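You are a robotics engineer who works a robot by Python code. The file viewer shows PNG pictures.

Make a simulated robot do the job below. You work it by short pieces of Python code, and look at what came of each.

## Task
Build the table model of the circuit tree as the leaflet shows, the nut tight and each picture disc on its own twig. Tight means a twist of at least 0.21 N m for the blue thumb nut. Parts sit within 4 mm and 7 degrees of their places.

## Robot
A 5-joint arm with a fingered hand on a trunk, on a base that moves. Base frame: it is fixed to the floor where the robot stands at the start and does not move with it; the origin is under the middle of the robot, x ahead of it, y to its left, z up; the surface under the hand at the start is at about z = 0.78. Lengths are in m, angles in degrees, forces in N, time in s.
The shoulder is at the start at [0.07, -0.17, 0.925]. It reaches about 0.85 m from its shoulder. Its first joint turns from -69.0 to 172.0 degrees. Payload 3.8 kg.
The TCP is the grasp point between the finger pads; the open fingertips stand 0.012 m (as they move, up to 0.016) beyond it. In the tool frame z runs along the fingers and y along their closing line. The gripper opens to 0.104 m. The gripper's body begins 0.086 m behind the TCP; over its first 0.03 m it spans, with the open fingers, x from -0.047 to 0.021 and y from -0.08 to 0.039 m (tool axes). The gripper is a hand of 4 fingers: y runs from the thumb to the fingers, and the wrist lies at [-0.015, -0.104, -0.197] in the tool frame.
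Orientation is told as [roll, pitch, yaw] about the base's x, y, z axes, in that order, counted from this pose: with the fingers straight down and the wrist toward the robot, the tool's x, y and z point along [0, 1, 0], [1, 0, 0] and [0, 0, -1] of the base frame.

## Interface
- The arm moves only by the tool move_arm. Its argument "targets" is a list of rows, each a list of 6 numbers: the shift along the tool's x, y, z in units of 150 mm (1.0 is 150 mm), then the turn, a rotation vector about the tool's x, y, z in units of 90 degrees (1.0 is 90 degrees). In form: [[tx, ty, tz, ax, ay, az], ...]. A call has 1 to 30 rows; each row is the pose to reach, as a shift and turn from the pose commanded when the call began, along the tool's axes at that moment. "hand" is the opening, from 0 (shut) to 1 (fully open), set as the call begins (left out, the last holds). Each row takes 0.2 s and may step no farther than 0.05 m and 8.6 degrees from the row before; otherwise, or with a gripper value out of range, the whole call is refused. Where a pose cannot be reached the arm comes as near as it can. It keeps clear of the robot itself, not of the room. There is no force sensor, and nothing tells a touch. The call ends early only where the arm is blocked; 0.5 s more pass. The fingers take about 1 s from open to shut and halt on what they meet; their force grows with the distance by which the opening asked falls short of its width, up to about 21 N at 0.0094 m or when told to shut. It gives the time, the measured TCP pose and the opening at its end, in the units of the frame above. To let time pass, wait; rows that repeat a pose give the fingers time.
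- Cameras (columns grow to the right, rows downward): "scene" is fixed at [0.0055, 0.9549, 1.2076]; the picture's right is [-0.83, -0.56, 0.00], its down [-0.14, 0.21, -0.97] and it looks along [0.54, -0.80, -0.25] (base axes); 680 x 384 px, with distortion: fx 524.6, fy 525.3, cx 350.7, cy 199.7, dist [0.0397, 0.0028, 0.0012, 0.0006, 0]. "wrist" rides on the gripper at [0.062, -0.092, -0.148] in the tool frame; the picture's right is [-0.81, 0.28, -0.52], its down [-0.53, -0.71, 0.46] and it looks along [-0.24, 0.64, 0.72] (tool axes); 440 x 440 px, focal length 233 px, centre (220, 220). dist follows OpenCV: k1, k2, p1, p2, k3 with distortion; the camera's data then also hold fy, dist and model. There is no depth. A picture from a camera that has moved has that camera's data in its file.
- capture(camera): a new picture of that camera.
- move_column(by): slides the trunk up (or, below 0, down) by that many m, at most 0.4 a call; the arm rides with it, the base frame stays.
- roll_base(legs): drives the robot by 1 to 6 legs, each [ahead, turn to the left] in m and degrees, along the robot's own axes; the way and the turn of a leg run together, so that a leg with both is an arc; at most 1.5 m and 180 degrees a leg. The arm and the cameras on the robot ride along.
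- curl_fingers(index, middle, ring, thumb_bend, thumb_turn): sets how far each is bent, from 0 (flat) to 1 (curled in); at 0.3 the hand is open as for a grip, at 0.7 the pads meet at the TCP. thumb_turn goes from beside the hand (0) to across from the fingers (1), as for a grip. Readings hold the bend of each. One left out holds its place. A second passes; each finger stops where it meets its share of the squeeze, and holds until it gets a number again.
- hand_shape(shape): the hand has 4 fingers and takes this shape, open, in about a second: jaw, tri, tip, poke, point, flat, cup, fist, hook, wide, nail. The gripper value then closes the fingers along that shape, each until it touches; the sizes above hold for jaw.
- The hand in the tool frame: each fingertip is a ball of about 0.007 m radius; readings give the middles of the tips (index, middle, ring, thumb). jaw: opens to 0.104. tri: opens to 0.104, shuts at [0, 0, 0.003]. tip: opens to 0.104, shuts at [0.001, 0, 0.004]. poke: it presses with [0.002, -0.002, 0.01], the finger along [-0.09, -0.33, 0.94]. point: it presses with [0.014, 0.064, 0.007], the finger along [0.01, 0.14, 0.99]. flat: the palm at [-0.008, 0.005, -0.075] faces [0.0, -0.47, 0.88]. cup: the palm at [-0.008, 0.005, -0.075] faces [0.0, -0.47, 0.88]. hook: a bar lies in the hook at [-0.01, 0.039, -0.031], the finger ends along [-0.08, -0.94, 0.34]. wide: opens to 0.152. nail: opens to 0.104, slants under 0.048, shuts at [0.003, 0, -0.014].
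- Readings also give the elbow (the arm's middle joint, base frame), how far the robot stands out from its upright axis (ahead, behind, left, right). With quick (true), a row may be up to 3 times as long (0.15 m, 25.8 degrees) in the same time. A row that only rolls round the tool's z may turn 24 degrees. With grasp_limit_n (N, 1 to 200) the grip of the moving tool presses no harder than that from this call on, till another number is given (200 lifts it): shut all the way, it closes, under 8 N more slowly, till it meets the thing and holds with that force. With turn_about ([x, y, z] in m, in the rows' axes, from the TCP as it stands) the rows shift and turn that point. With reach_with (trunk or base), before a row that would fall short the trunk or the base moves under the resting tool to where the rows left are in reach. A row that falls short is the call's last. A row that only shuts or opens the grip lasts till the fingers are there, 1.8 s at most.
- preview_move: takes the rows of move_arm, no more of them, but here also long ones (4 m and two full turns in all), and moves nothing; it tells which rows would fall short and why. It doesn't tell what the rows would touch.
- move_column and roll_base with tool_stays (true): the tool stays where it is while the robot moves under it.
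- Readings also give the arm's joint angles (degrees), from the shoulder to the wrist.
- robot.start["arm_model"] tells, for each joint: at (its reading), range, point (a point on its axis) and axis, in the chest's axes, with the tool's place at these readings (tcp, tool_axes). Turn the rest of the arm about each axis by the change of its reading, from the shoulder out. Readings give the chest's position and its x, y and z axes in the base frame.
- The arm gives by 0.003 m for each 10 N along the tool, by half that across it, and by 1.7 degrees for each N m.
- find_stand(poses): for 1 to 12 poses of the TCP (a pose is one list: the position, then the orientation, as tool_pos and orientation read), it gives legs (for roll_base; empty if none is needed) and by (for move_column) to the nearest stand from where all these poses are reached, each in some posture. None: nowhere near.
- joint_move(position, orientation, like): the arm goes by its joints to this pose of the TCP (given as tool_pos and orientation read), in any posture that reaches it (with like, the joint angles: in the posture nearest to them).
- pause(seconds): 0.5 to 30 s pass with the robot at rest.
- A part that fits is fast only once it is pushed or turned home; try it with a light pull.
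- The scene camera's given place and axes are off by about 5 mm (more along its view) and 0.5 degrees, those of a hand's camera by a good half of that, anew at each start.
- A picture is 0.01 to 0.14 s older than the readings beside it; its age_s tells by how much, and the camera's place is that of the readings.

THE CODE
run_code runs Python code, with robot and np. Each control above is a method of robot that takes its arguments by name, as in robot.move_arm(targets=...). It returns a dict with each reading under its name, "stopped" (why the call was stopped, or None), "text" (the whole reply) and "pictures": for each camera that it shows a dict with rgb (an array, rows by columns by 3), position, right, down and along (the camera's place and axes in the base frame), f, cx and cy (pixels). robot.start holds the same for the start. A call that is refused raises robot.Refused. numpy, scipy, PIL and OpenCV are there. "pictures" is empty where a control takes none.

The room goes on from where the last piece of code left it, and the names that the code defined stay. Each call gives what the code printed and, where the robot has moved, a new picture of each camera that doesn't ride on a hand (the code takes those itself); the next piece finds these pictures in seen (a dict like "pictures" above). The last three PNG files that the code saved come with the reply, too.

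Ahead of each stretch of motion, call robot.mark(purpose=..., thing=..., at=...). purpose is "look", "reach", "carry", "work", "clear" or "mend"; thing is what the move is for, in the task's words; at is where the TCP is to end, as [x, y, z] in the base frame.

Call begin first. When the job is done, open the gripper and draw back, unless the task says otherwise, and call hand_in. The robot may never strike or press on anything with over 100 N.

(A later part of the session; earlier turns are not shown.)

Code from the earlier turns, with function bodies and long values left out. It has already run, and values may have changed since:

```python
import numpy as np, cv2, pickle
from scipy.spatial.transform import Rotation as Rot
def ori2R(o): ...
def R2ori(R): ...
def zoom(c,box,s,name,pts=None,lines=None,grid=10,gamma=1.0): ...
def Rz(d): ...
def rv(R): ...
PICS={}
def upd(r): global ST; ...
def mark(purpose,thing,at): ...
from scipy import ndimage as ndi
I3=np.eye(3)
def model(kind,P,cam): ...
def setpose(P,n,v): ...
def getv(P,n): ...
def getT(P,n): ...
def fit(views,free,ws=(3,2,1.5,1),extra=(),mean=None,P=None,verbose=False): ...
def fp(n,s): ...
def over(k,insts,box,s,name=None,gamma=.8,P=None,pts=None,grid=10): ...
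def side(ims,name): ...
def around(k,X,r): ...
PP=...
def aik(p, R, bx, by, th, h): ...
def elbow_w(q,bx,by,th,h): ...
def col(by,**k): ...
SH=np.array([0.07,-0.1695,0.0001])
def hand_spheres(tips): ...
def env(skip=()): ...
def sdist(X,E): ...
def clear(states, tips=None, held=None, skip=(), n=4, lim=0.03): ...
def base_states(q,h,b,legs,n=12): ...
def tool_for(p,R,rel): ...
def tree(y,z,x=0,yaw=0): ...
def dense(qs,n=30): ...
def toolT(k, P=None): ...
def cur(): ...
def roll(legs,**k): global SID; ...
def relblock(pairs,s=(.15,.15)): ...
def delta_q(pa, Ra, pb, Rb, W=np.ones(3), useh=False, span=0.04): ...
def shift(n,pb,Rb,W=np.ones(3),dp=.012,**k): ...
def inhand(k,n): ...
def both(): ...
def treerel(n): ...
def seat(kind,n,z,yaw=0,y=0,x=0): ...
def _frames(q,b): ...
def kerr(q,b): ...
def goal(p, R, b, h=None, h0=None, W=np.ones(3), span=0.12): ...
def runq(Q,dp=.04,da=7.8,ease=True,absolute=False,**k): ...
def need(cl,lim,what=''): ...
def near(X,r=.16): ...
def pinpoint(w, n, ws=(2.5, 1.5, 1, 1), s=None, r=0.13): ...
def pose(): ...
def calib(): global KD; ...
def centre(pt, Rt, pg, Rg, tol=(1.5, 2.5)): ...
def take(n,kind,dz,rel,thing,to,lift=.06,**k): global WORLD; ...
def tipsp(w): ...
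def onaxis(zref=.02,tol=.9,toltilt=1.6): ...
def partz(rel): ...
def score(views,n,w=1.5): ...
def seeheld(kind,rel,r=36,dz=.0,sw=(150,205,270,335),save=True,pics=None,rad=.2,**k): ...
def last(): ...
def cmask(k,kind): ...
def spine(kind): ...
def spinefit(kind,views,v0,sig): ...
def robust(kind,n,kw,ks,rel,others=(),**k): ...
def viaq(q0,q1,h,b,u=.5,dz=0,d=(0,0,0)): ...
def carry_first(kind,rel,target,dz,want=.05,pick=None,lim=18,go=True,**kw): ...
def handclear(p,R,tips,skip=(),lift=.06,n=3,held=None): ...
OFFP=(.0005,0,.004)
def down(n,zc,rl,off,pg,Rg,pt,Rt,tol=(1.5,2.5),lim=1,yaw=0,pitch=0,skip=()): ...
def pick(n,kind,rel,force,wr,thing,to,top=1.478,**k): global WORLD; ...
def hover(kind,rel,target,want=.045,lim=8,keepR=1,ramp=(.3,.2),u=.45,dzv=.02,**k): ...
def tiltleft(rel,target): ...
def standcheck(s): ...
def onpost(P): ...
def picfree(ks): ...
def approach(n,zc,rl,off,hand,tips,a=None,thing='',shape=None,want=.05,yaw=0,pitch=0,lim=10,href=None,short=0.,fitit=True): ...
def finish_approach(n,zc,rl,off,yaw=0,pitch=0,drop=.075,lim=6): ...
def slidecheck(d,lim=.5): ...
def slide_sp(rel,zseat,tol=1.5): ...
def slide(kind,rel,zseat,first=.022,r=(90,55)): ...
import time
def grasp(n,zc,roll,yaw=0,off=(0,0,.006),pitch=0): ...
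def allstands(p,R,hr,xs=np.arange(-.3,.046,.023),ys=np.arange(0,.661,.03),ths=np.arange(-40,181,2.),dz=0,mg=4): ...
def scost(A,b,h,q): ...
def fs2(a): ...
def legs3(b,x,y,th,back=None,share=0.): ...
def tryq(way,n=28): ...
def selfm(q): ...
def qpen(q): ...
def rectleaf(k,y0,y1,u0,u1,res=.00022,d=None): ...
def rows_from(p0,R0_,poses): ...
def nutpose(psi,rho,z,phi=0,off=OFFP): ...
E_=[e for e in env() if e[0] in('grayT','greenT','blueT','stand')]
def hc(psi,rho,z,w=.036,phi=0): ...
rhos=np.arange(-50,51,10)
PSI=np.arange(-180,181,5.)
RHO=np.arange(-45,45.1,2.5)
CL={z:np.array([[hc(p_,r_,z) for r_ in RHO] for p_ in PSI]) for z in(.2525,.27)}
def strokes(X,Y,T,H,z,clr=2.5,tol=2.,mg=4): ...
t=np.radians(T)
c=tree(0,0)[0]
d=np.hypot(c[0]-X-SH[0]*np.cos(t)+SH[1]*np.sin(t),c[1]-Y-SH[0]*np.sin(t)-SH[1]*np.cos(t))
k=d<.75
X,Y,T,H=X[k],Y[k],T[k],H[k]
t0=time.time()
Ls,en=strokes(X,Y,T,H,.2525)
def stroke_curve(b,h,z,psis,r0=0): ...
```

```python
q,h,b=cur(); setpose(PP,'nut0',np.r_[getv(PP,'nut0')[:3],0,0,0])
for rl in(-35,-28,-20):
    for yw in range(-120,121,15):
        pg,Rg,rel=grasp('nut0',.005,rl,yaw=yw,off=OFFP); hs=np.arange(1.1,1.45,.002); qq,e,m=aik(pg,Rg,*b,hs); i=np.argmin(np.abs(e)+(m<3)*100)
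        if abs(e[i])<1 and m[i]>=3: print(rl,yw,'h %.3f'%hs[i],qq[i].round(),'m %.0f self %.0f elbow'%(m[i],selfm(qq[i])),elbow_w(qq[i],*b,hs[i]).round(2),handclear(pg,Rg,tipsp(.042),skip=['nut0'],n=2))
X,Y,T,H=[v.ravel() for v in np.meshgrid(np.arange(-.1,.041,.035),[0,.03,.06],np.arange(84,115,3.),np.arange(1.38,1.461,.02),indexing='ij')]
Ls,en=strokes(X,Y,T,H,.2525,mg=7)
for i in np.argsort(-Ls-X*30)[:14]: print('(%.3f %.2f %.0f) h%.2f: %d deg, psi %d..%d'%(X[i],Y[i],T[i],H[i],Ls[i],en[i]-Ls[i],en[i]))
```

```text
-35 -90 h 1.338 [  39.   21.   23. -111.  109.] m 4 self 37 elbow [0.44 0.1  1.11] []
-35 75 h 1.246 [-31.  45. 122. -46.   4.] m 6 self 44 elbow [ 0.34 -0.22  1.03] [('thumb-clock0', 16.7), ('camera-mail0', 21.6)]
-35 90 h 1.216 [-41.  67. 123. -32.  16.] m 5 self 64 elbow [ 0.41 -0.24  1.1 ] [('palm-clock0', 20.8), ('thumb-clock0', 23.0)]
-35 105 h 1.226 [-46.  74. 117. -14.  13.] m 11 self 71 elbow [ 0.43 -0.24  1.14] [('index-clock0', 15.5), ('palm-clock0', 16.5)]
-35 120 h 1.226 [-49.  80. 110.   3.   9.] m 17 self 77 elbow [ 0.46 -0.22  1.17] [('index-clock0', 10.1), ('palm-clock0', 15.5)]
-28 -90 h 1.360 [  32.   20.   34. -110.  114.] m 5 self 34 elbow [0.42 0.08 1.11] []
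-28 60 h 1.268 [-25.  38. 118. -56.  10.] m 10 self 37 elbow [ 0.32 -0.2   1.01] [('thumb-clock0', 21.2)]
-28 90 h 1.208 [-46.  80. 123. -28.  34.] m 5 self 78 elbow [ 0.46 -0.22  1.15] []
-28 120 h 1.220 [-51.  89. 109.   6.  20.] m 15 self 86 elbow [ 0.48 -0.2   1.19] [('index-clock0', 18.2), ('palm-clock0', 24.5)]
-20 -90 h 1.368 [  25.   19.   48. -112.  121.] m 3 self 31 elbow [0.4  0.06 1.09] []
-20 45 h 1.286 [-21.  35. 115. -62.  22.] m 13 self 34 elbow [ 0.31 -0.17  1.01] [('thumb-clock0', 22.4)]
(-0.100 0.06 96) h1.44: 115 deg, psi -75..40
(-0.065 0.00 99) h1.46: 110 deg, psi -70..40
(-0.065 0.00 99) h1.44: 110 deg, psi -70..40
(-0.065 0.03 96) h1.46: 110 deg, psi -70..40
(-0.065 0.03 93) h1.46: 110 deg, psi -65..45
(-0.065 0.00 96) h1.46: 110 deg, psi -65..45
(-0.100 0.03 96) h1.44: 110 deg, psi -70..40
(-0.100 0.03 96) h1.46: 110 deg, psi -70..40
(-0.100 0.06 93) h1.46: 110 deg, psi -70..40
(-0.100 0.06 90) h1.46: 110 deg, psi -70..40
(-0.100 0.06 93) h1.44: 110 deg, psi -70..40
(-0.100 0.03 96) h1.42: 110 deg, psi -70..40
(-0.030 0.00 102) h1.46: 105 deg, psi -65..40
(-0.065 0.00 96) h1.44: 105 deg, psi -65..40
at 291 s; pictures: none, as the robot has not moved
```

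```python
X,Y,T,H=[v.ravel() for v in np.meshgrid([-.02,0,.02],[0,.015],np.arange(90,125,2.),np.arange(1.38,1.481,.02),indexing='ij')]
Ls,en=strokes(X,Y,T,H,.2525,mg=6)
for i in np.argsort(-Ls-X*30)[:8]: print('(%.3f %.2f %.0f) h%.2f: %d deg, psi %d..%d'%(X[i],Y[i],T[i],H[i],Ls[i],en[i]-Ls[i],en[i]))
for b_ in[(.015,0,104),(-.065,0,98)]:
  print(b_)
  for rl in(-35,-28):
    for yw in range(-120,121,15):
        pg,Rg,rel=grasp('nut0',.005,rl,yaw=yw,off=OFFP); hs=np.arange(1.1,1.45,.002); qq,e,m=aik(pg,Rg,*b_,hs); i=np.argmin(np.abs(e)+(m<3)*100)
        if abs(e[i])<1 and m[i]>=3: print(rl,yw,'h %.3f'%hs[i],qq[i].round(),'m %.0f self %.0f elbow'%(m[i],selfm(qq[i])),elbow_w(qq[i],*b_,hs[i]).round(2),handclear(pg,Rg,tipsp(.042),skip=['nut0'],n=2))
```

```text
(-0.020 0.01 98) h1.48: 120 deg, psi -75..45
(-0.020 0.01 100) h1.48: 115 deg, psi -70..45
(-0.020 0.00 96) h1.48: 115 deg, psi -70..45
(-0.020 0.00 100) h1.48: 115 deg, psi -70..45
(-0.020 0.00 98) h1.48: 115 deg, psi -70..45
(0.000 0.00 102) h1.48: 110 deg, psi -65..45
(-0.020 0.01 94) h1.48: 105 deg, psi -60..45
(0.000 0.00 96) h1.48: 100 deg, psi -55..45
(0.015, 0, 104)
-35 15 h 1.430 [-38.  38.  72. -69.  91.] m 28 self 36 elbow [0.4  0.02 1.2 ] [('thumb-clock0', 13.2), ('thumb-h_clock', 27.5)]
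-35 30 h 1.340 [-61.  52.  99. -73. 100.] m 5 self 47 elbow [0.46 0.01 1.21] [('thumb-clock0', 11.5), ('thumb-h_clock', 26.1)]
-28 15 h 1.436 [-42.  38.  73. -62.  98.] m 24 self 36 elbow [0.4  0.01 1.22] [('thumb-clock0', 14.5), ('thumb-h_clock', 29.4)]
(-0.065, 0, 98)
-35 15 h 1.434 [-26.  41.  53. -57.  79.] m 35 self 40 elbow [0.32 0.04 1.19] [('thumb-clock0', 13.2), ('thumb-h_clock', 27.5)]
-35 30 h 1.370 [-47.  51.  79. -59.  86.] m 19 self 48 elbow [ 0.37 -0.01  1.2 ] [('thumb-clock0', 11.5), ('thumb-h_clock', 26.1)]
-28 15 h 1.448 [-27.  41.  52. -49.  85.] m 34 self 40 elbow [0.33 0.03 1.21] [('thumb-clock0', 14.5), ('thumb-h_clock', 29.4)]
-28 30 h 1.376 [-51.  52.  78. -50.  94.] m 15 self 49 elbow [ 0.38 -0.01  1.22] [('thumb-clock0', 14.1)]
-28 120 h 1.394 [-38.  45.  25.  55.  10.] m 7 self 43 elbow [0.35 0.   1.19] [('index-clock0', 18.2), ('palm-clock0', 24.5)]
at 291 s; pictures: none, as the robot has not moved
```

```python
for b_,h_,z_ in[((-.035,0,100),1.484,.281),((-.035,0,100),1.465,.2525)]:
    print(b_,h_,z_)
    for r in stroke_curve(b_,h_,z_,np.arange(45,-91,-15),-20): print('  psi %4d rho %4d e %.1f m %3d clr %3d'%r[:5],r[5].round())
q,h,b=cur(); lg=[(-.087,-26),(0,74.6)]; S=base_states(q,1.36,b,lg); print(S[-1][2],clear(S,lim=.1))
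for yw in(15,20,25):
    pg,Rg,rel=grasp('nut0',.005,-33,yaw=yw,off=OFFP); print(yw,goal(pg,Rg,S[-1][2],h0=1.4))
pt,Rt=pose(); print(handclear(pt,Rt,ST['fingertips'],lift=.11))
```

```text
(-0.035, 0, 100) 1.484 0.281
  psi   45 rho  -41 e -0.6 m  35 clr  15 [ -4.  52.  89. -80.  32.]
  psi   30 rho  -36 e -0.3 m  27 clr  15 [  4.  50.  83. -88.  38.]
  psi   15 rho  -31 e -0.0 m  21 clr  15 [ 11.  48.  76. -94.  46.]
  psi    0 rho  -27 e -0.6 m  16 clr  15 [ 18.  47.  68. -99.  56.]
  psi  -15 rho  -22 e 0.5 m  12 clr  15 [  23.   46.   62. -102.   67.]
  psi  -30 rho  -19 e -0.4 m   9 clr  15 [  29.   45.   53. -105.   77.]
  psi  -45 rho  -15 e 0.1 m   8 clr  15 [  34.   45.   45. -107.   90.]
  psi  -60 rho  -11 e 0.5 m   7 clr  15 [  40.   45.   36. -108.  102.]
  psi  -75 rho   -7 e -0.5 m   7 clr   9 [  47.   44.   25. -106.  116.]
  psi  -90 rho    0 e -0.2 m   1 clr   7 [  50.   44.   20. -106.  132.]
(-0.035, 0, 100) 1.465 0.2525
  psi   45 rho  -40 e -0.6 m  36 clr   1 [ -4.  52.  88. -78.  33.]
  psi   30 rho  -35 e -0.1 m  28 clr   5 [  4.  49.  82. -86.  39.]
  psi   15 rho  -30 e 0.4 m  22 clr   7 [ 11.  48.  75. -92.  48.]
  psi    0 rho  -26 e -0.1 m  17 clr   8 [ 17.  46.  68. -97.  57.]
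  psi  -15 rho  -22 e -0.2 m  14 clr   7 [  23.   45.   60. -101.   67.]
  psi  -30 rho  -18 e 0.2 m  11 clr   5 [  28.   45.   52. -104.   79.]
  psi  -45 rho  -15 e -0.5 m   9 clr   4 [  35.   44.   43. -105.   90.]
  psi  -60 rho  -11 e -0.3 m   9 clr   5 [  40.   44.   33. -105.  103.]
  psi  -75 rho   -6 e -0.3 m   6 clr   2 [  46.   44.   25. -104.  117.]
  psi  -90 rho   22 e 0.1 m   2 clr  -8 [  27.   42.   54. -112.  152.]
[ -0.0345   0.0007 100.    ] [('wrist-shelf', 38.3, '10/23'), ('arm-shelf', 41.3, '9/23'), ('palm-shelf', 73.3, '11/23'), ('thumb-grayT', 92.9, '3/23')]
15 (array([-30.8619,  39.5908,  60.7976, -59.8402,  85.3457]), np.float64(1.4385000000000001), 35.138122908973294, np.float64(0.017425403622199038))
20 (array([-37.8375,  42.5715,  70.0839, -61.1627,  86.8191]), np.float64(1.4155), 28.162482862362516, np.float64(0.008922025502233394))
25 (array([-45.1037,  46.4489,  78.6118, -61.8844,  89.2975]), np.float64(1.3900000000000001), 20.896295853258216, np.float64(0.015992487164172047))
[('index-greenT', 8.2), ('index-grayT', 8.3), ('thumb-grayT', 9.3)]
at 291 s; pictures: none, as the robot has not moved
```

```python
q,h,b=cur(); lg=[(-.075,-10),(0,59.6)]; S=base_states(q,1.465,b,lg); print(S[-1][2]); need(clear(S,lim=.1),15,'base')
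for r in stroke_curve(S[-1][2],1.484,.281,np.arange(45,-91,-15),-20): print('  psi %4d rho %4d e %.1f m %3d clr %3d'%r[:5],r[5].round())
need(clear([(q,hh,b) for hh in np.linspace(h,1.465,10)],lim=.06),5,'up')
mark('clear','grey branch',pose()[0]+[0,0,1.465-h]); col(1.465-h)
pg,Rg,rel=grasp('nut0',.005,-33,yaw=22,off=OFFP); mark('reach','blue thumb nut',pg); roll(lg)
print(goal(pg,Rg,cur()[2],h0=1.4))
```

```text
[ -0.0186   0.0001 101.    ]
base [('ring-shelf', 38.1, '11/23'), ('palm-shelf', 38.4, '11/23'), ('wrist-shelf', 46.0, '10/23'), ('middle-shelf', 58.0, '11/23')]
  psi   45 rho  -40 e 0.6 m  33 clr  15 [ -6.  53.  92. -82.  35.]
  psi   30 rho  -36 e 0.1 m  24 clr  15 [  3.  50.  86. -90.  40.]
  psi   15 rho  -32 e -0.5 m  18 clr  15 [ 10.  48.  78. -97.  48.]
  psi    0 rho  -28 e -0.5 m  13 clr  15 [  16.   46.   71. -102.   57.]
  psi  -15 rho  -24 e 0.0 m   9 clr  15 [  22.   46.   63. -105.   67.]
  psi  -30 rho  -21 e -0.1 m   6 clr  15 [  28.   45.   54. -108.   78.]
  psi  -45 rho  -18 e 0.2 m   5 clr  15 [  34.   45.   44. -110.   89.]
  psi  -60 rho  -15 e 0.2 m   5 clr  15 [  41.   45.   33. -109.  100.]
  psi  -75 rho  -11 e -0.2 m   3 clr  10 [  49.   45.   21. -107.  114.]
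  psi  -90 rho   26 e 0.3 m  -1 clr   7 [  23.   42.   62. -116.  157.]
up [('index-grayT', 7.2, '0/9'), ('index-greenT', 8.3, '0/9'), ('thumb-grayT', 9.9, '0/9'), ('thumb-stand', 17.3, '0/9')]
col t 294.2 p [0.4978, 0.5244, 1.2831] o [-36.0, -0.9, 106.8] w 0.0304 q [ 42.5 -13.7 101.4 -95.  -62.8] h 1.464 base [0.0331, 0.0543, 51.4] stop None
roll t 298.1 p [-0.085, 0.6526, 1.286] o [-35.9, -0.9, 157.5] w 0.0303 q [ 42.6 -13.8 101.4 -95.1 -62.8] h 1.4651 base [-0.0142, -0.002, 102.1] stop None
(array([-43.5591,  43.261 ,  77.4649, -64.401 ,  90.8412]), np.float64(1.4035), 22.440869498267716, np.float64(0.004514835029063314))
at 298 s; pictures: scene
```

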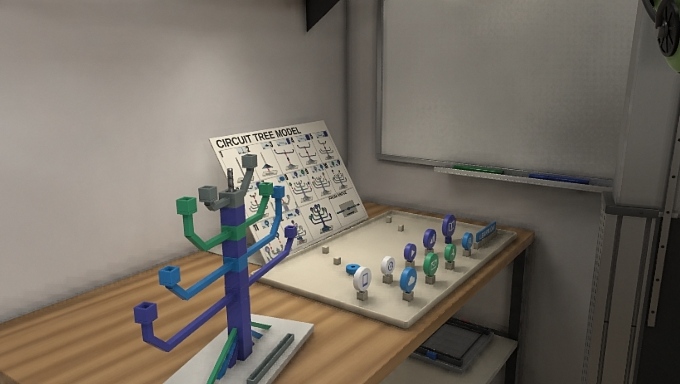

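```python
q,h,b=cur()
for r in stroke_curve(b,1.484,.281,np.arange(45,-91,-15),-20): print('  psi %4d rho %4d e %.1f m %3d clr %3d'%r[:5],r[5].round())
RN=-35
w,s,vv,pg,Rg,rel,pt,Rt=approach('nut0',.005,RN,OFFP,.42,tipsp(.043),thing='blue thumb nut',yaw=22,href=1.40,want=.05)
side([over(w,vv,(120,200,270,350),5),over(s,vv,around(s,pg+[0,0,.02],40),9)],'a.png')
```

```text
psi   45 rho  -41 e 0.3 m  32 clr  15 [ -7.  54.  93. -83.  36.]
  psi   30 rho  -37 e 0.0 m  23 clr  15 [  2.  50.  86. -91.  41.]
  psi   15 rho  -33 e -0.3 m  17 clr  15 [  9.  48.  78. -98.  48.]
  psi    0 rho  -29 e -0.1 m  12 clr  15 [  16.   47.   70. -102.   57.]
  psi  -15 rho  -25 e 0.6 m   8 clr  15 [  21.   46.   63. -106.   67.]
  psi  -30 rho  -23 e -0.6 m   6 clr  15 [  29.   45.   52. -109.   77.]
  psi  -45 rho  -20 e -0.3 m   5 clr  15 [  36.   45.   41. -110.   88.]
  psi  -60 rho  -16 e 0.8 m   5 clr  15 [  41.   45.   32. -109.  100.]
  psi  -75 rho  -12 e -0.1 m   0 clr  10 [  50.   45.   18. -106.  113.]
  psi  -90 rho   29 e -0.2 m  -1 clr   7 [  21.   43.   64. -117.  160.]
goal [-42.7  43.2  77.7 -66.9  89. ] 1.4 margin 23 tilt left 0.02 way down 0.066
open []
margin [23.0, 10.0, 35.0, 15.0, 83.0] jump 2.8 [('thumb-clock0', 44.2, '59/60'), ('index-purpleT', 47.3, '48/60')]
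arm t 303.9 p [0.5594, 0.1114, 0.8624] o [-35.1, -0.2, 21.9] w 0.0426 q [-44.2  43.4  78.3 -66.4  90.2] h 1.4651 base [-0.0142, -0.002, 102.0] stop None
nut0 [559.1 111.3 788.4   0.    0.   -0. ] pic [ 0.28  0.37 -0.43 -0.07 -0.13  0.09]
to go [ -1.1   0.8 -65.8] [-0.1  0.1  0.2] width 0.0426
at 304 s; pictures: scene, a.png
```

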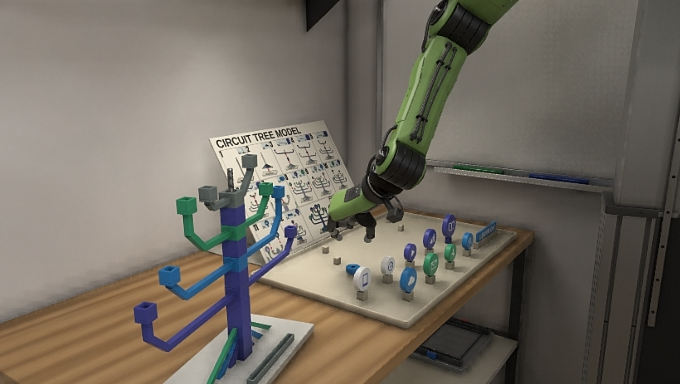

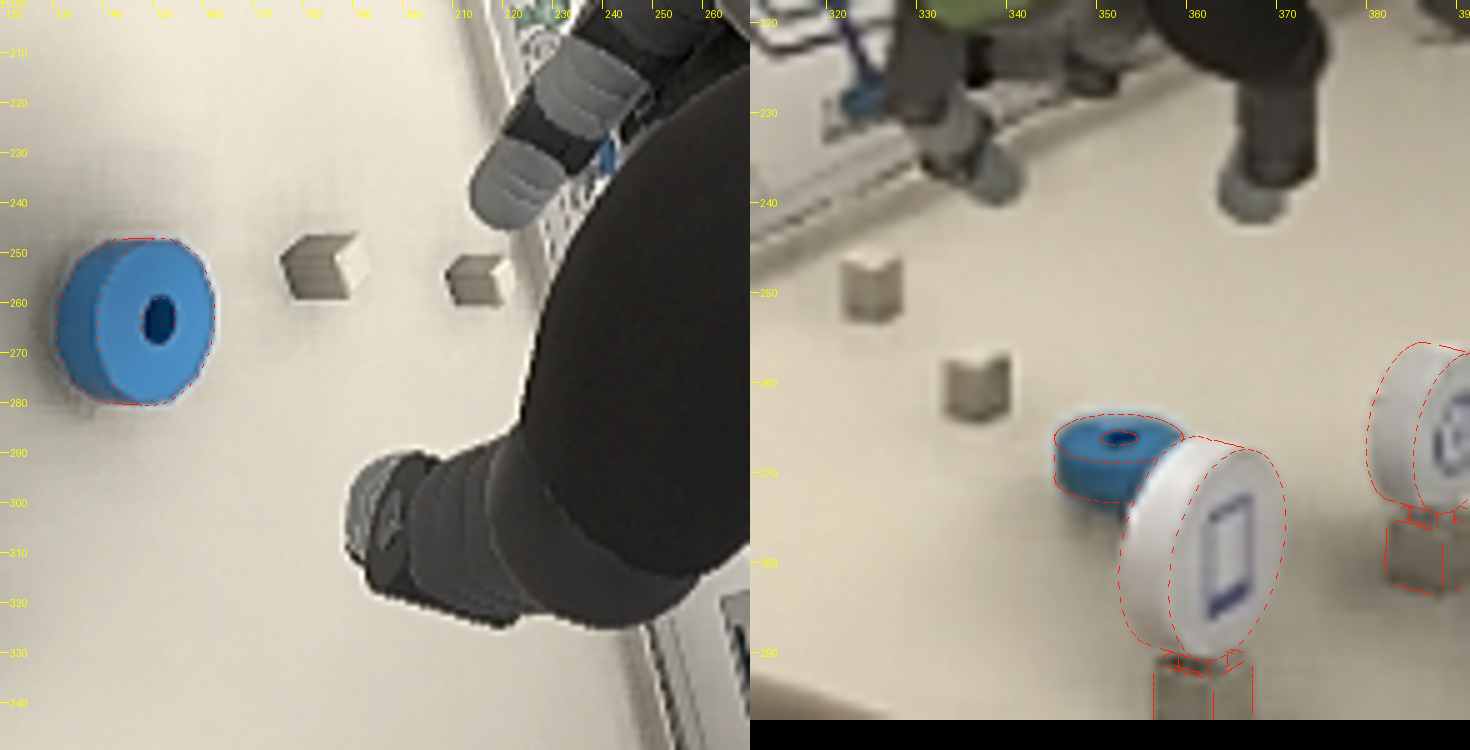

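```python
w,s,vv,rel,e=down('nut0',.005,RN,OFFP,pg,Rg,pt,Rt,tol=(1.4,2.),yaw=22,skip=['nut0'])
X=toolT(w)[0]+np.array(ST['fingertips'])@toolT(w)[1].T; a,A=getT(PP,'nut0'); print('tips rel nut',((X-a)@Rz(22)*1000).round(1)[[0,3]])
```

```text
off along x 1.1, along closing 0.7, down 65.8 [-0.1  0.1  0.2]
 [('thumb-clock0', 12.9), ('thumb-h_clock', 26.9)]
col t 305.3 p [0.5593, 0.1123, 0.7972] o [-35.1, -0.2, 21.9] w 0.0429 q [-44.4  43.5  78.7 -66.8  90.3] h 1.3977 base [-0.0142, -0.002, 102.0] stop None
nut0 [559.  111.2 788.4   0.    0.   -0. ] pic [ 0.25  0.3  -0.53  0.19 -0.16  0.16]
left [-0.3  0.5 -0.2]
tips rel nut [[ 28.7  -1.3   5.6]
 [-31.   -0.3   5.7]]
at 305 s; pictures: scene, b.png
```

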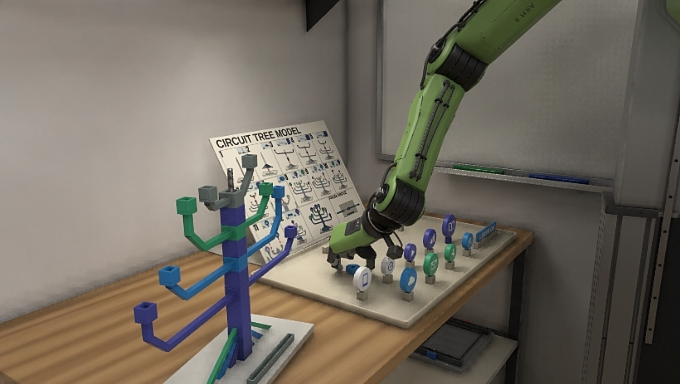

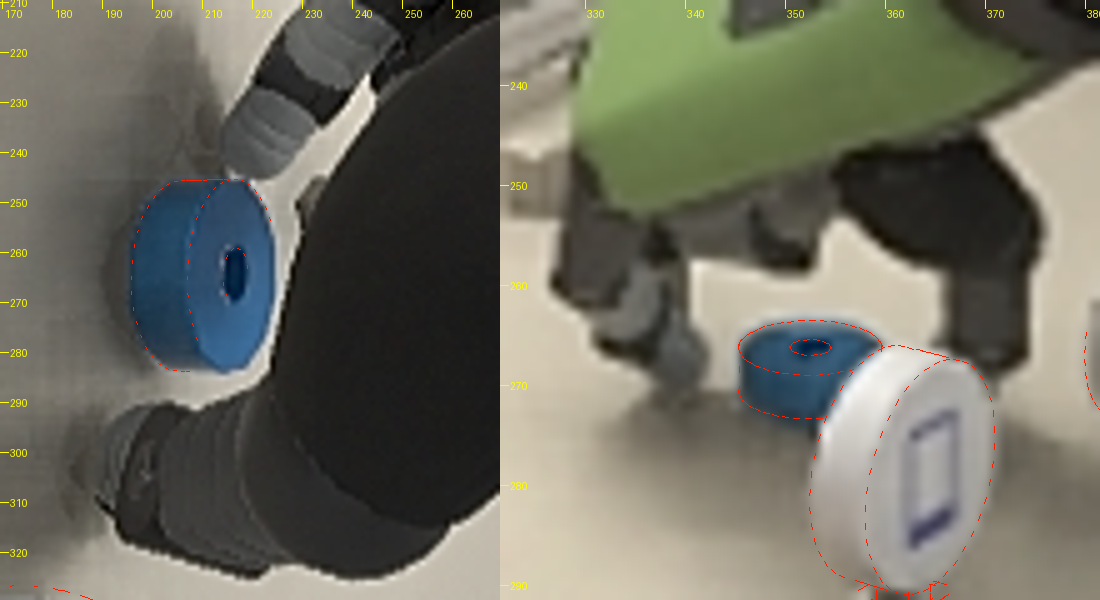

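```python
relN=pick('nut0','nut',rel,6,(.021,.031),'blue thumb nut',nutpose(30,-35,.28)[0],top=1.484,sw=(170,220,250,310),r=(24,20))
```

```text
arm t 306.2 p [0.5588, 0.1127, 0.7973] o [-35.1, -0.2, 21.9] w 0.0245 q [-44.3  43.5  78.7 -66.8  90.3] h 1.3977 base [-0.0142, -0.002, 102.0] stop None
   tips [[-0.0001, 0.0191, 0.0035], [-0.0085, -0.0042, -0.0471], [0.0, -0.0221, 0.0025]]
col t 307.7 p [0.5588, 0.1125, 0.882] o [-34.9, -0.2, 21.9] w 0.024 q [-44.2  43.5  78.5 -66.6  90.2] h 1.4837 base [-0.0142, -0.002, 102.0] stop None
   tips 0.024 [[0.0005, 0.0179, 0.0047], [-0.0086, -0.0047, -0.0523], [0.0, -0.0221, 0.0025]]
held [558.2 110.3 873.4  -0.3   0.8  -0.2] score 0.57 tries 10 sd [0.8, 0.5, 0.5, 1.0, 1.0, 2.0] change in hand [ 0.1 -1.7  0.2] [-0.1  0.8 -0. ]
at 308 s; pictures: scene, a.png
```

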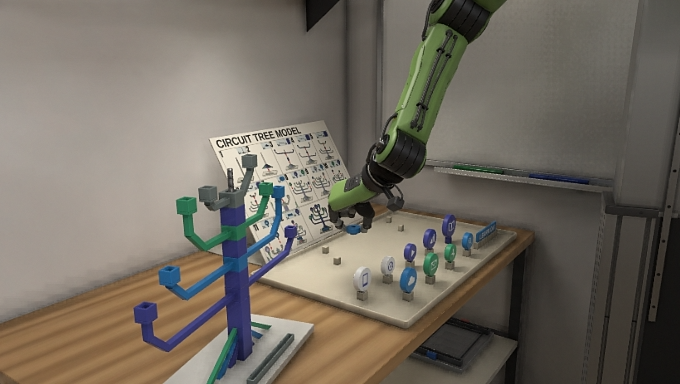

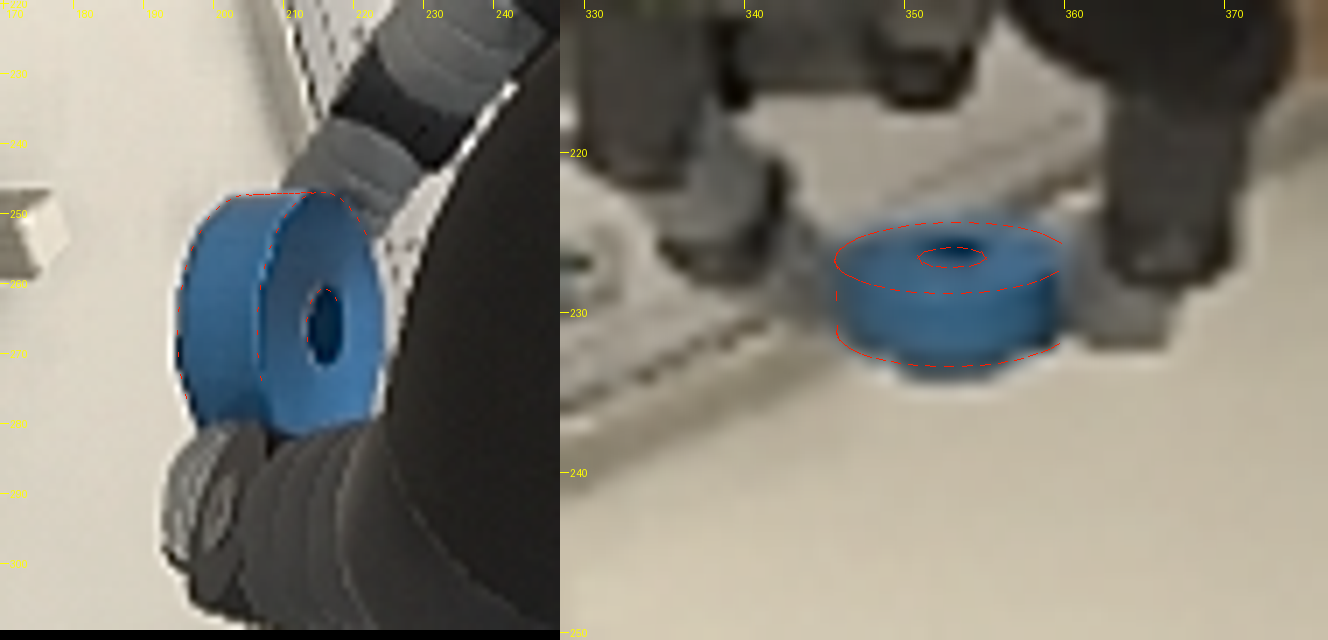

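```python
_model0=model
PP['nut.rc']=7.5; PP['nut.hc']=4.4
def model(kind,P,cam):
    m=_model0(kind,P,cam)
    if kind=='nut': m.cyl((0,0,-P['nut.hc']/2000),I3,P['nut.rc']/1000,P['nut.hc']/2000,cam,n=24,ends=(-1,))
    return m
calib(); q,h,b=cur()
def nuttarget(rel,z,h,psis=np.arange(-20,50,.5)):
    # the hand's turn about the stud at which five joints hold the nut upright
    q,_,b=cur(); best=None
    for ps in psis:
        p,R=tree(0,z,yaw=ps); pp_,Rp_=tool_for(p,R,rel); qq,e,m=aik(pp_,Rp_,*b,h)
        if m>3 and (best is None or abs(e)<best[0]): best=(abs(e),ps,qq,m,(R2ori(getT(PP,'stand')[1].T@Rp_)).round(1))
    return best
r=nuttarget(relN,.289,h); print(r); YN=r[1]
hover('nut',relN,tree(0,.289,yaw=YN),want=.04)
relN=seeheld('nut',relN,sw=(140,215,250,325),r=(30,30),dz=-.01)
```

```text
(np.float64(0.06112921666496924), np.float64(-0.5), array([  5.8642,  50.1624,  83.6119, -96.5783,  44.8022]), array(18.4217), array([-35. ,  -1.1,  21.6]))
goal [  6.3  49.9  83.3 -96.3  44.6] margin 19 tilt left 0.44
margin [23.0, 67.0, 48.0, 8.0, 82.0] jump 3.7 [('held-stand', 7.0, '59/60'), ('index-stand', 16.4, '59/60'), ('thumb-stand', 17.6, '59/60'), ('held-grayT', 27.1, '57/60')]
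Traceback (most recent call last):
  File "code142", line 16, in <module>
    hover('nut',relN,tree(0,.289,yaw=YN),want=.04)
    ~~~~~^^^^^^^^^^^^^^^^^^^^^^^^^^^^^^^^^^^^^^^^^
Blocked: too close: [('held-stand', 7.0, '59/60'), ('index-stand', 16.4, '59/60'), ('thumb-stand', 17.6, '59/60'), ('held-grayT', 27.1, '57/60')]
at 308 s; pictures: none, as the robot has not moved
```

```python
hover('nut',relN,tree(0,.290,yaw=YN),want=.04,lim=6,ramp=(.3,.15))
relN=seeheld('nut',relN,sw=(140,215,250,325),r=(30,30),dz=-.01)
```

```text
goal [  6.3  50.   83.4 -96.5  44.5] margin 19 tilt left 0.38
margin [23.0, 67.0, 53.0, 10.0, 82.0] jump 3.3 [('held-stand', 8.0, '59/60'), ('index-stand', 17.1, '59/60'), ('thumb-stand', 18.3, '59/60'), ('held-grayT', 31.9, '58/60')]
arm t 311.1 p [0.5146, 0.4781, 1.0926] o [-35.1, -1.0, 36.5] w 0.0239 q [  5.8  50.2  83.8 -97.   44.8] h 1.4837 base [-0.0142, -0.002, 102.0] stop None
held [ 514.7  475.9 1084.    -0.5    0.3   14.5] score 0.69 tries 1 sd [0.4, 0.2, 0.2, 0.7, 0.7, 2.0] change in hand [ 0.4 -0.5  0. ] [-0.3  0.1  0. ]
   on tree [  0.97   3.13 290.25  -0.46   0.32  -0.61]
at 311 s; pictures: scene, a.png
```

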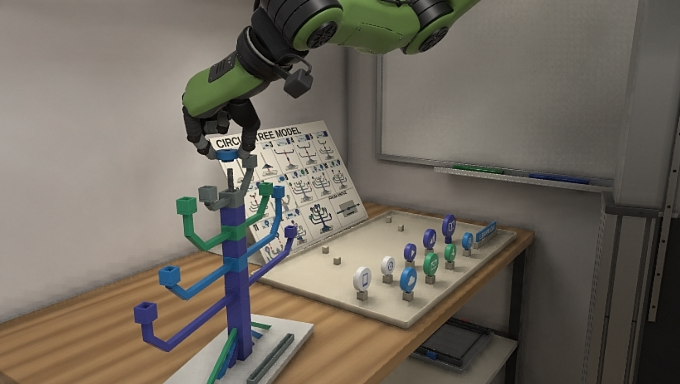

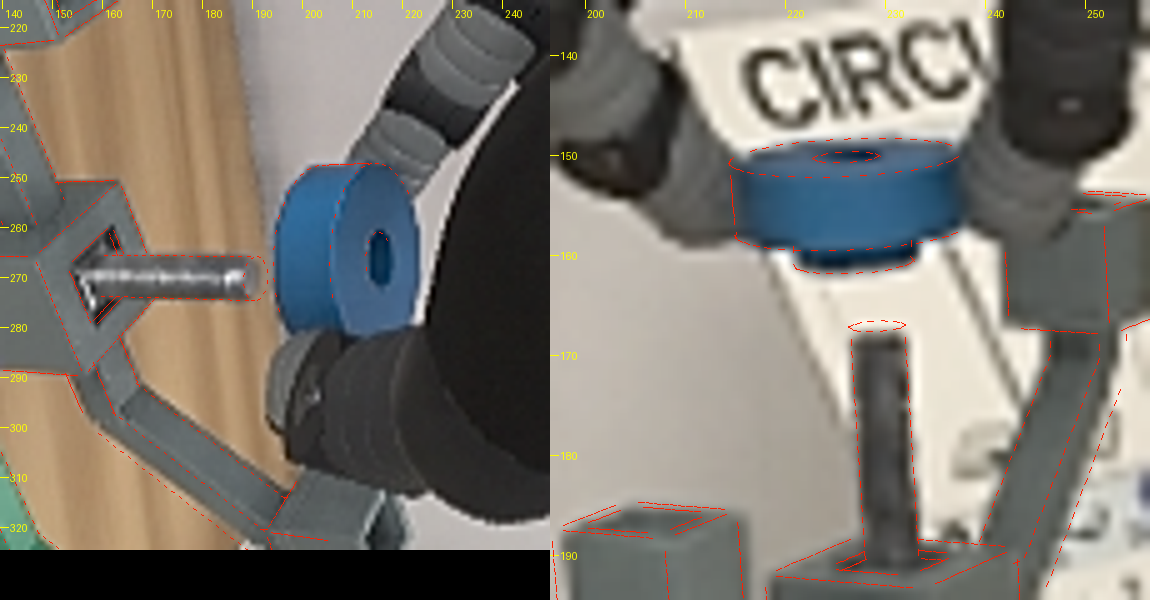

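```python
w,s=last(); vv=[('nut','held')]+near(pose()[0],.2); PP['stud.h']=31.; pf=picfree([w])
fit({w:vv,s:vv},{**pf,'stud.h':1,'stud.r':.5,'nut.rc':.5,'nut.hc':.5,'nut.r':.3,'nut.h':.5,'nut.ri':.3,**fp('held',[1,1,1,1,1,0])},ws=(1.5,1,1),mean={k:0 for k in pf})
print({k:round(PP[k],2) for k in('stud.h','stud.r','nut.rc','nut.hc','nut.r','nut.h','nut.ri')},treerel('held')); relN=inhand(w,'held')
pb,Rb=tree(0,.2825,yaw=treerel('held')[5]); shift('held',pb,Rb)
relN=seeheld('nut',relN,sw=(140,215,250,325),r=(30,30),dz=-.01)
```

```text
{'stud.h': 31.18, 'stud.r': 3.68, 'nut.rc': 7.49, 'nut.hc': 4.26, 'nut.r': 14.69, 'nut.h': 9.66, 'nut.ri': 4.12} [  1.04   3.04 290.14  -0.34   0.44  -0.61]
shift [-0.2 -3.2 -7.6] [ 0.4 -0.3 -0. ] left [0.1  0.29 0.07] margin 19
arm t 311.6 p [0.5147, 0.473, 1.0848] o [-34.6, -1.3, 36.9] w 0.0239 q [  4.4  50.   84.1 -95.7  46.1] h 1.4837 base [-0.0143, -0.002, 102.0] stop None
held [ 514.4  472.6 1075.    -0.3    0.2   14.9] score 0.65 tries 1 sd [0.4, 0.2, 0.2, 0.7, 0.7, 2.0] change in hand [-0.1  0.2  0.1] [-0.4 -0.1  0. ]
   on tree [ -0.15   0.04 281.28  -0.27   0.2   -0.21]
at 312 s; pictures: scene, a.png
```

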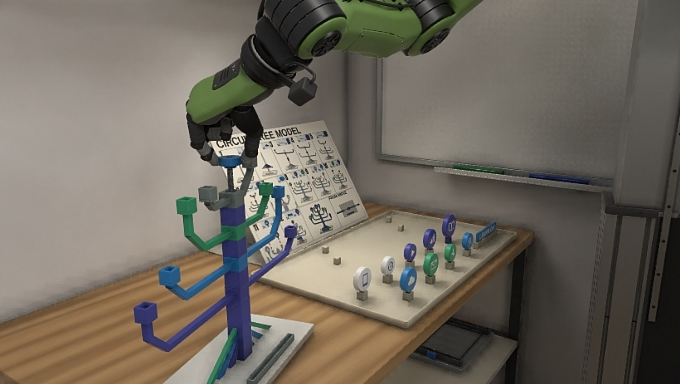

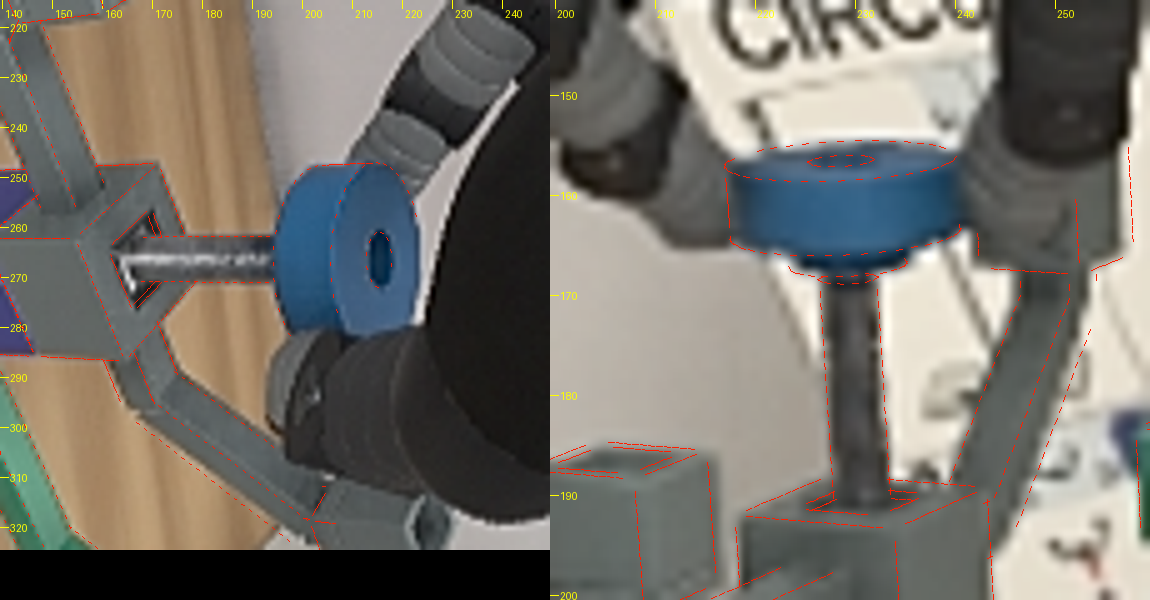

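```python
v=treerel('held'); pb,Rb=tree(0,(v[2]-4.5)/1000,yaw=v[5]); shift('held',pb,Rb)
relN=seeheld('nut',relN,sw=(140,215,250,325),r=(30,30),dz=-.01); print(ST['fingertips'])
```

```text
shift [ 0.2 -0.  -4.5] [ 0.3 -0.1 -0. ] left [0.09 0.28 0.07] margin 20
arm t 312.3 p [0.5149, 0.475, 1.082] o [-34.1, -1.5, 37.0] w 0.024 q [  4.3  49.8  83.8 -95.1  46.5] h 1.4841 base [-0.0143, -0.002, 102.0] stop None
held [ 513.7  473.7 1073.3   -0.8   -0.5   14.9] score 0.67 tries 1 sd [0.5, 0.2, 0.2, 0.7, 0.7, 2.0] change in hand [-0.6  0.3 -0.5] [-1.  -0.7 -0. ]
   on tree [ -0.53   1.24 279.55  -0.75  -0.46  -0.2 ]
[[0.0012, 0.0169, 0.004], [-0.009, -0.0043, -0.0531], [-0.0251, -0.0065, -0.0609], [-0.0006, -0.0216, 0.0029]]
at 312 s; pictures: scene, a.png
```

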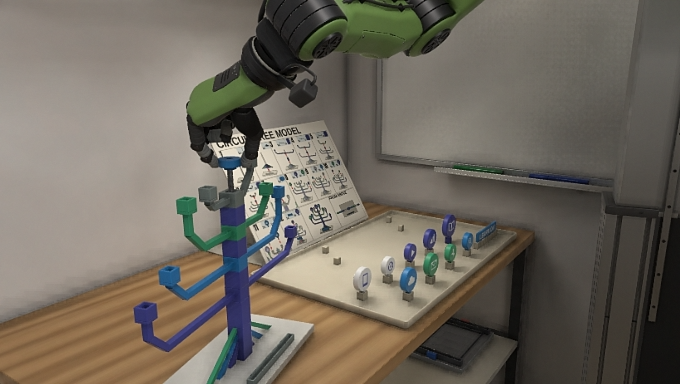

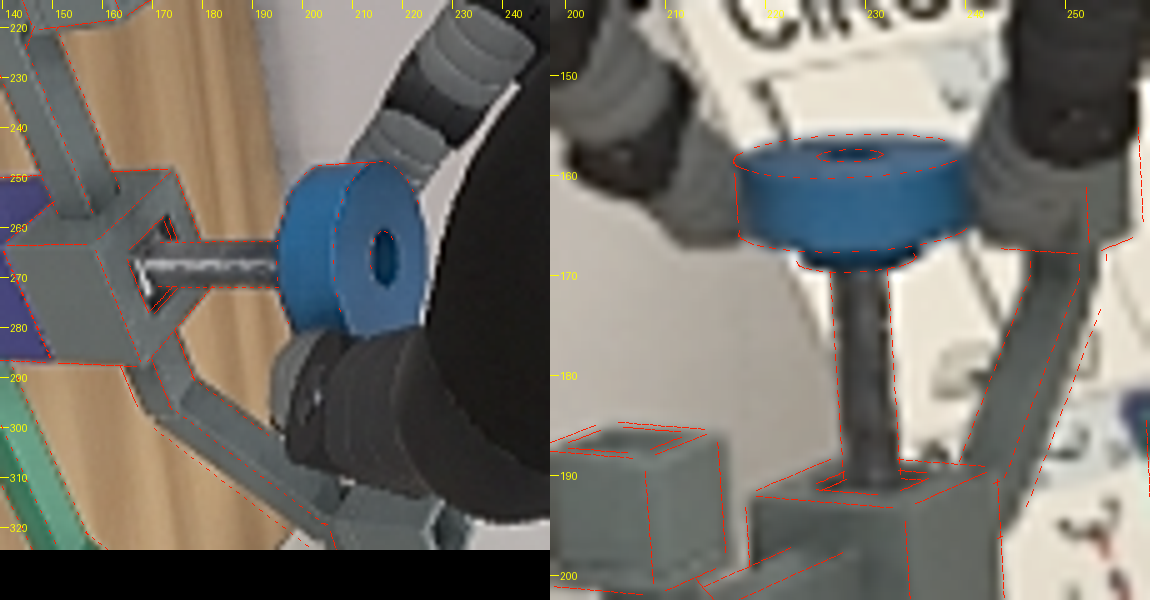

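```python
mark('work','blue thumb nut',pose()[0])
v=treerel('held'); pb,Rb=tree(-.0002,(v[2]+.3)/1000,yaw=v[5]); shift('held',pb,Rb)
relN=seeheld('nut',relN,sw=(140,215,250,325),r=(30,30),dz=-.01); print(ST['fingertips'])
```

```text
shift [ 0.9 -1.3  0.3] [0.6 0.6 0. ] left [-0.3  -0.93 -0.23] margin 20
arm t 313.0 p [0.5144, 0.4731, 1.0815] o [-34.0, -1.9, 36.7] w 0.0231 q [  3.8  50.   84.2 -95.1  47.4] h 1.4841 base [-0.0143, -0.002, 102.1] stop None
held [ 514.3  472.  1073.2    1.4   -1.2   14.6] score 0.67 tries 1 sd [0.4, 0.2, 0.2, 0.7, 0.7, 2.0] change in hand [-0.2  0.1 -0.1] [ 1.7 -0.3  0. ]
   on tree [ -0.41  -0.5  279.48   1.42  -1.2   -0.48]
[[-0.0005, 0.017, 0.0039], [-0.0078, -0.0028, -0.0579], [-0.0251, -0.0032, -0.0645], [-0.0019, -0.0219, 0.0034]]
at 313 s; pictures: scene, a.png
```

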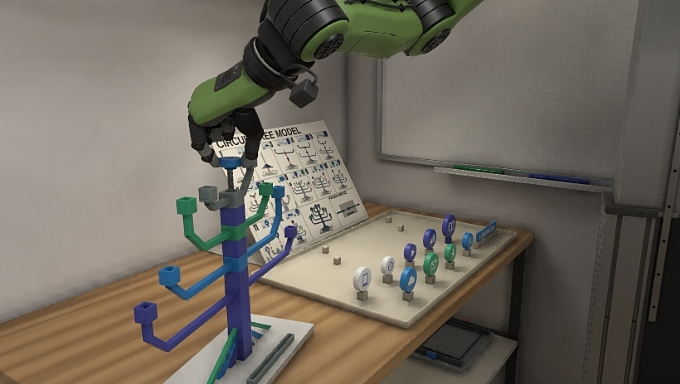

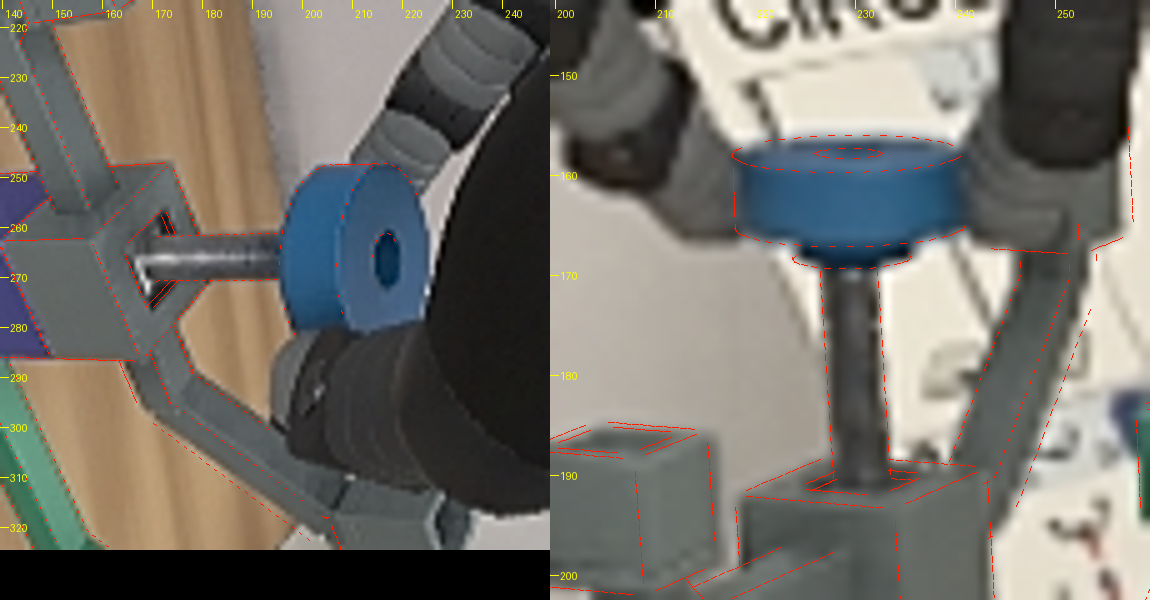

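```python
v=treerel('held'); pa,Ra=getT(PP,'held'); pb,Rb=tree(0,(v[2])/1000,yaw=v[5]-20); Q=[cur()[0]]
for t in np.linspace(0,1,9)[1:]:
    q1,_,m,er=delta_q(pa,Ra,pa+(pb-pa)*min(1,2*t),Ra@Rot.from_rotvec(rv(Ra.T@Rb)*t).as_matrix()); Q.append(q1)
print(q1.round(1),m,er.round(1))
runq(dense(Q,4)[1:],dp=.012,da=4,ease=False)
relN=seeheld('nut',relN,sw=(140,215,250,325),r=(30,30),dz=-.01); print(ST['fingertips'])
```

```text
[  16.3   47.1   69.9 -103.    52.4] 12.031702742128743 [2.3 3.1 0.7]
arm t 314.8 p [0.5161, 0.4725, 1.0791] o [-31.8, 2.3, 17.4] w 0.025 q [  16.4   47.1   69.6 -102.9   52.2] h 1.4838 base [-0.0142, -0.002, 102.0] stop None
held [ 514.6  472.8 1071.8   -1.4    1.8   -4.5] score 0.64 tries 1 sd [0.4, 0.3, 0.2, 0.8, 0.7, 2.0] change in hand [ 0.7 -0.5 -0. ] [-3.2 -1.6  0.1]
   on tree [  0.15   0.16 278.07  -1.39   1.82 -19.57]
[[-0.0005, 0.017, 0.0039], [-0.0077, -0.0026, -0.0539], [-0.0242, -0.0052, -0.0618], [-0.0001, -0.0221, 0.0029]]
at 315 s; pictures: scene, a.png
```

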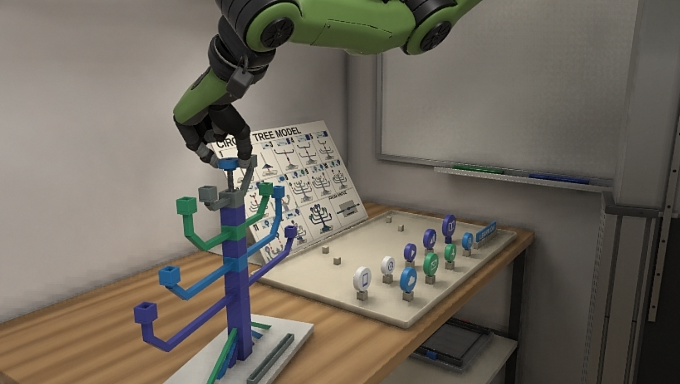

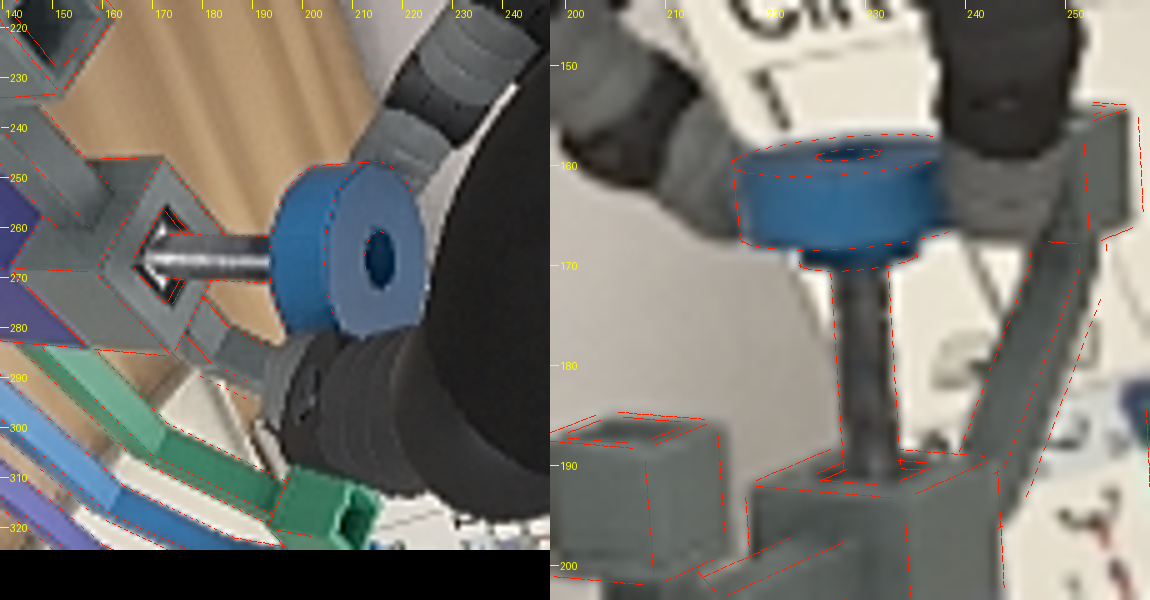

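```python
v=treerel('held'); pb,Rb=tree(0,(v[2]-4)/1000,yaw=v[5]+3); shift('held',pb,Rb)
relN=seeheld('nut',relN,sw=(140,215,250,325),r=(30,30),dz=-.01); print(ST['fingertips'])
```

```text
shift [-0.1 -0.2 -4. ] [ 1.3 -1.9  3. ] left [0.19 0.3  0.07] margin 14
arm t 315.3 p [0.5159, 0.4724, 1.0761] o [-31.0, 0.4, 20.1] w 0.025 q [  13.3   47.4   72.9 -101.1   53.4] h 1.4837 base [-0.0143, -0.002, 102.0] stop None
held [ 513.7  472.9 1069.1   -1.2    0.7   -1.8] score 0.67 tries 1 sd [0.4, 0.3, 0.2, 0.9, 0.7, 2.0] change in hand [ 0.1 -1.  -1.6] [-1.2  0.3  0. ]
   on tree [ -0.72   0.49 275.3   -1.18   0.72 -16.92]
[[0.0003, 0.0168, 0.0041], [-0.0077, -0.0026, -0.0539], [-0.0242, -0.0052, -0.0618], [-0.0001, -0.0221, 0.0029]]
at 315 s; pictures: scene, a.png
```

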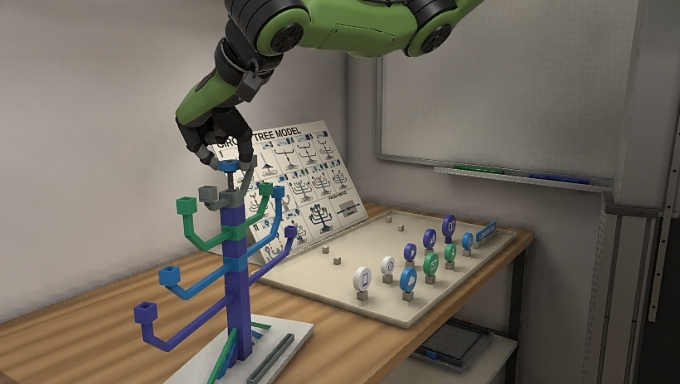

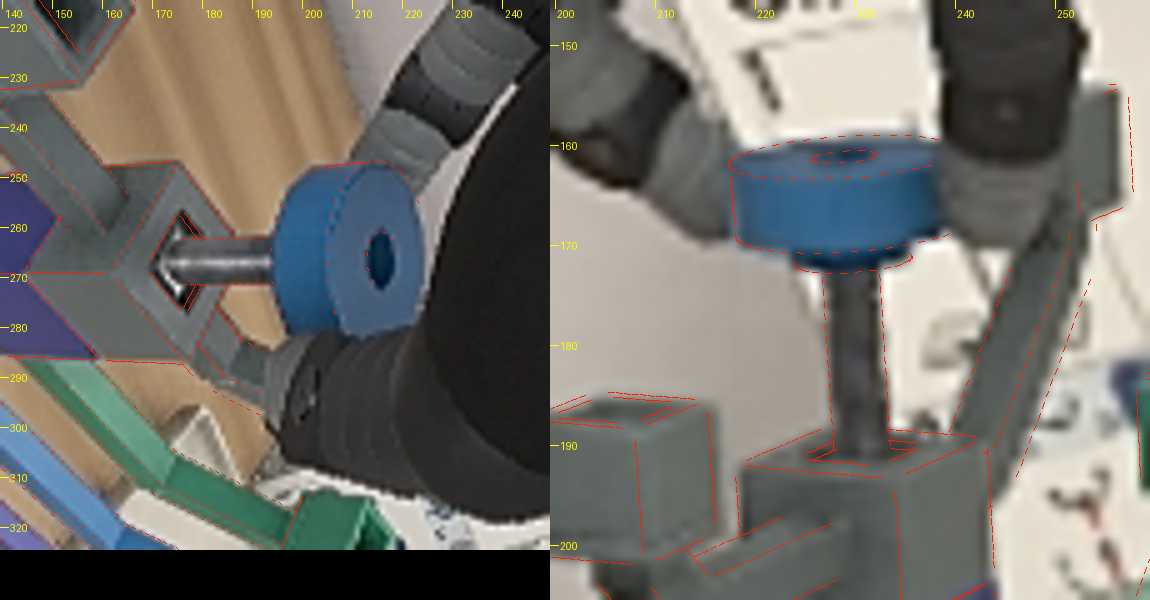

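```python
v=treerel('held'); r=nuttarget(relN,(v[2]-9)/1000,cur()[1],psis=np.arange(-50,0,.5)); print(r)
pb,Rb=tree(0,(v[2]-9)/1000,yaw=r[1]); shift('held',pb,Rb,dp=.005)
relN=seeheld('nut',relN,sw=(140,215,250,325),r=(30,30),dz=-.01); print(ST['fingertips'])
```

```text
(np.float64(0.0716571309384912), np.float64(-13.0), array([ 10.9669,  47.5338,  74.2662, -97.292 ,  53.1004]), array(17.708), array([-30.1,  -0.5,   8.9]))
shift [ 0.8 -0.3 -9. ] [ 1.2 -0.7  3.9] left [-0.14 -0.27 -0.06] margin 17
arm t 316.3 p [0.5171, 0.4729, 1.0677] o [-30.1, -1.3, 24.3] w 0.0251 q [  9.5  47.8  76.  -97.7  54.2] h 1.4837 base [-0.0143, -0.002, 102.0] stop None
held [ 515.1  472.9 1058.9    2.4    0.2    2.5] score 0.73 tries 1 sd [0.4, 0.2, 0.2, 0.7, 0.7, 2.0] change in hand [0.  0.6 1.3] [2.1 0.7 0. ]
   on tree [  0.63   0.16 265.16   2.38   0.17 -12.64]
[[0.0003, 0.0168, 0.0041], [-0.0077, -0.0026, -0.0539], [-0.0242, -0.0052, -0.0618], [-0.0001, -0.0221, 0.0029]]
at 316 s; pictures: scene, a.png
```

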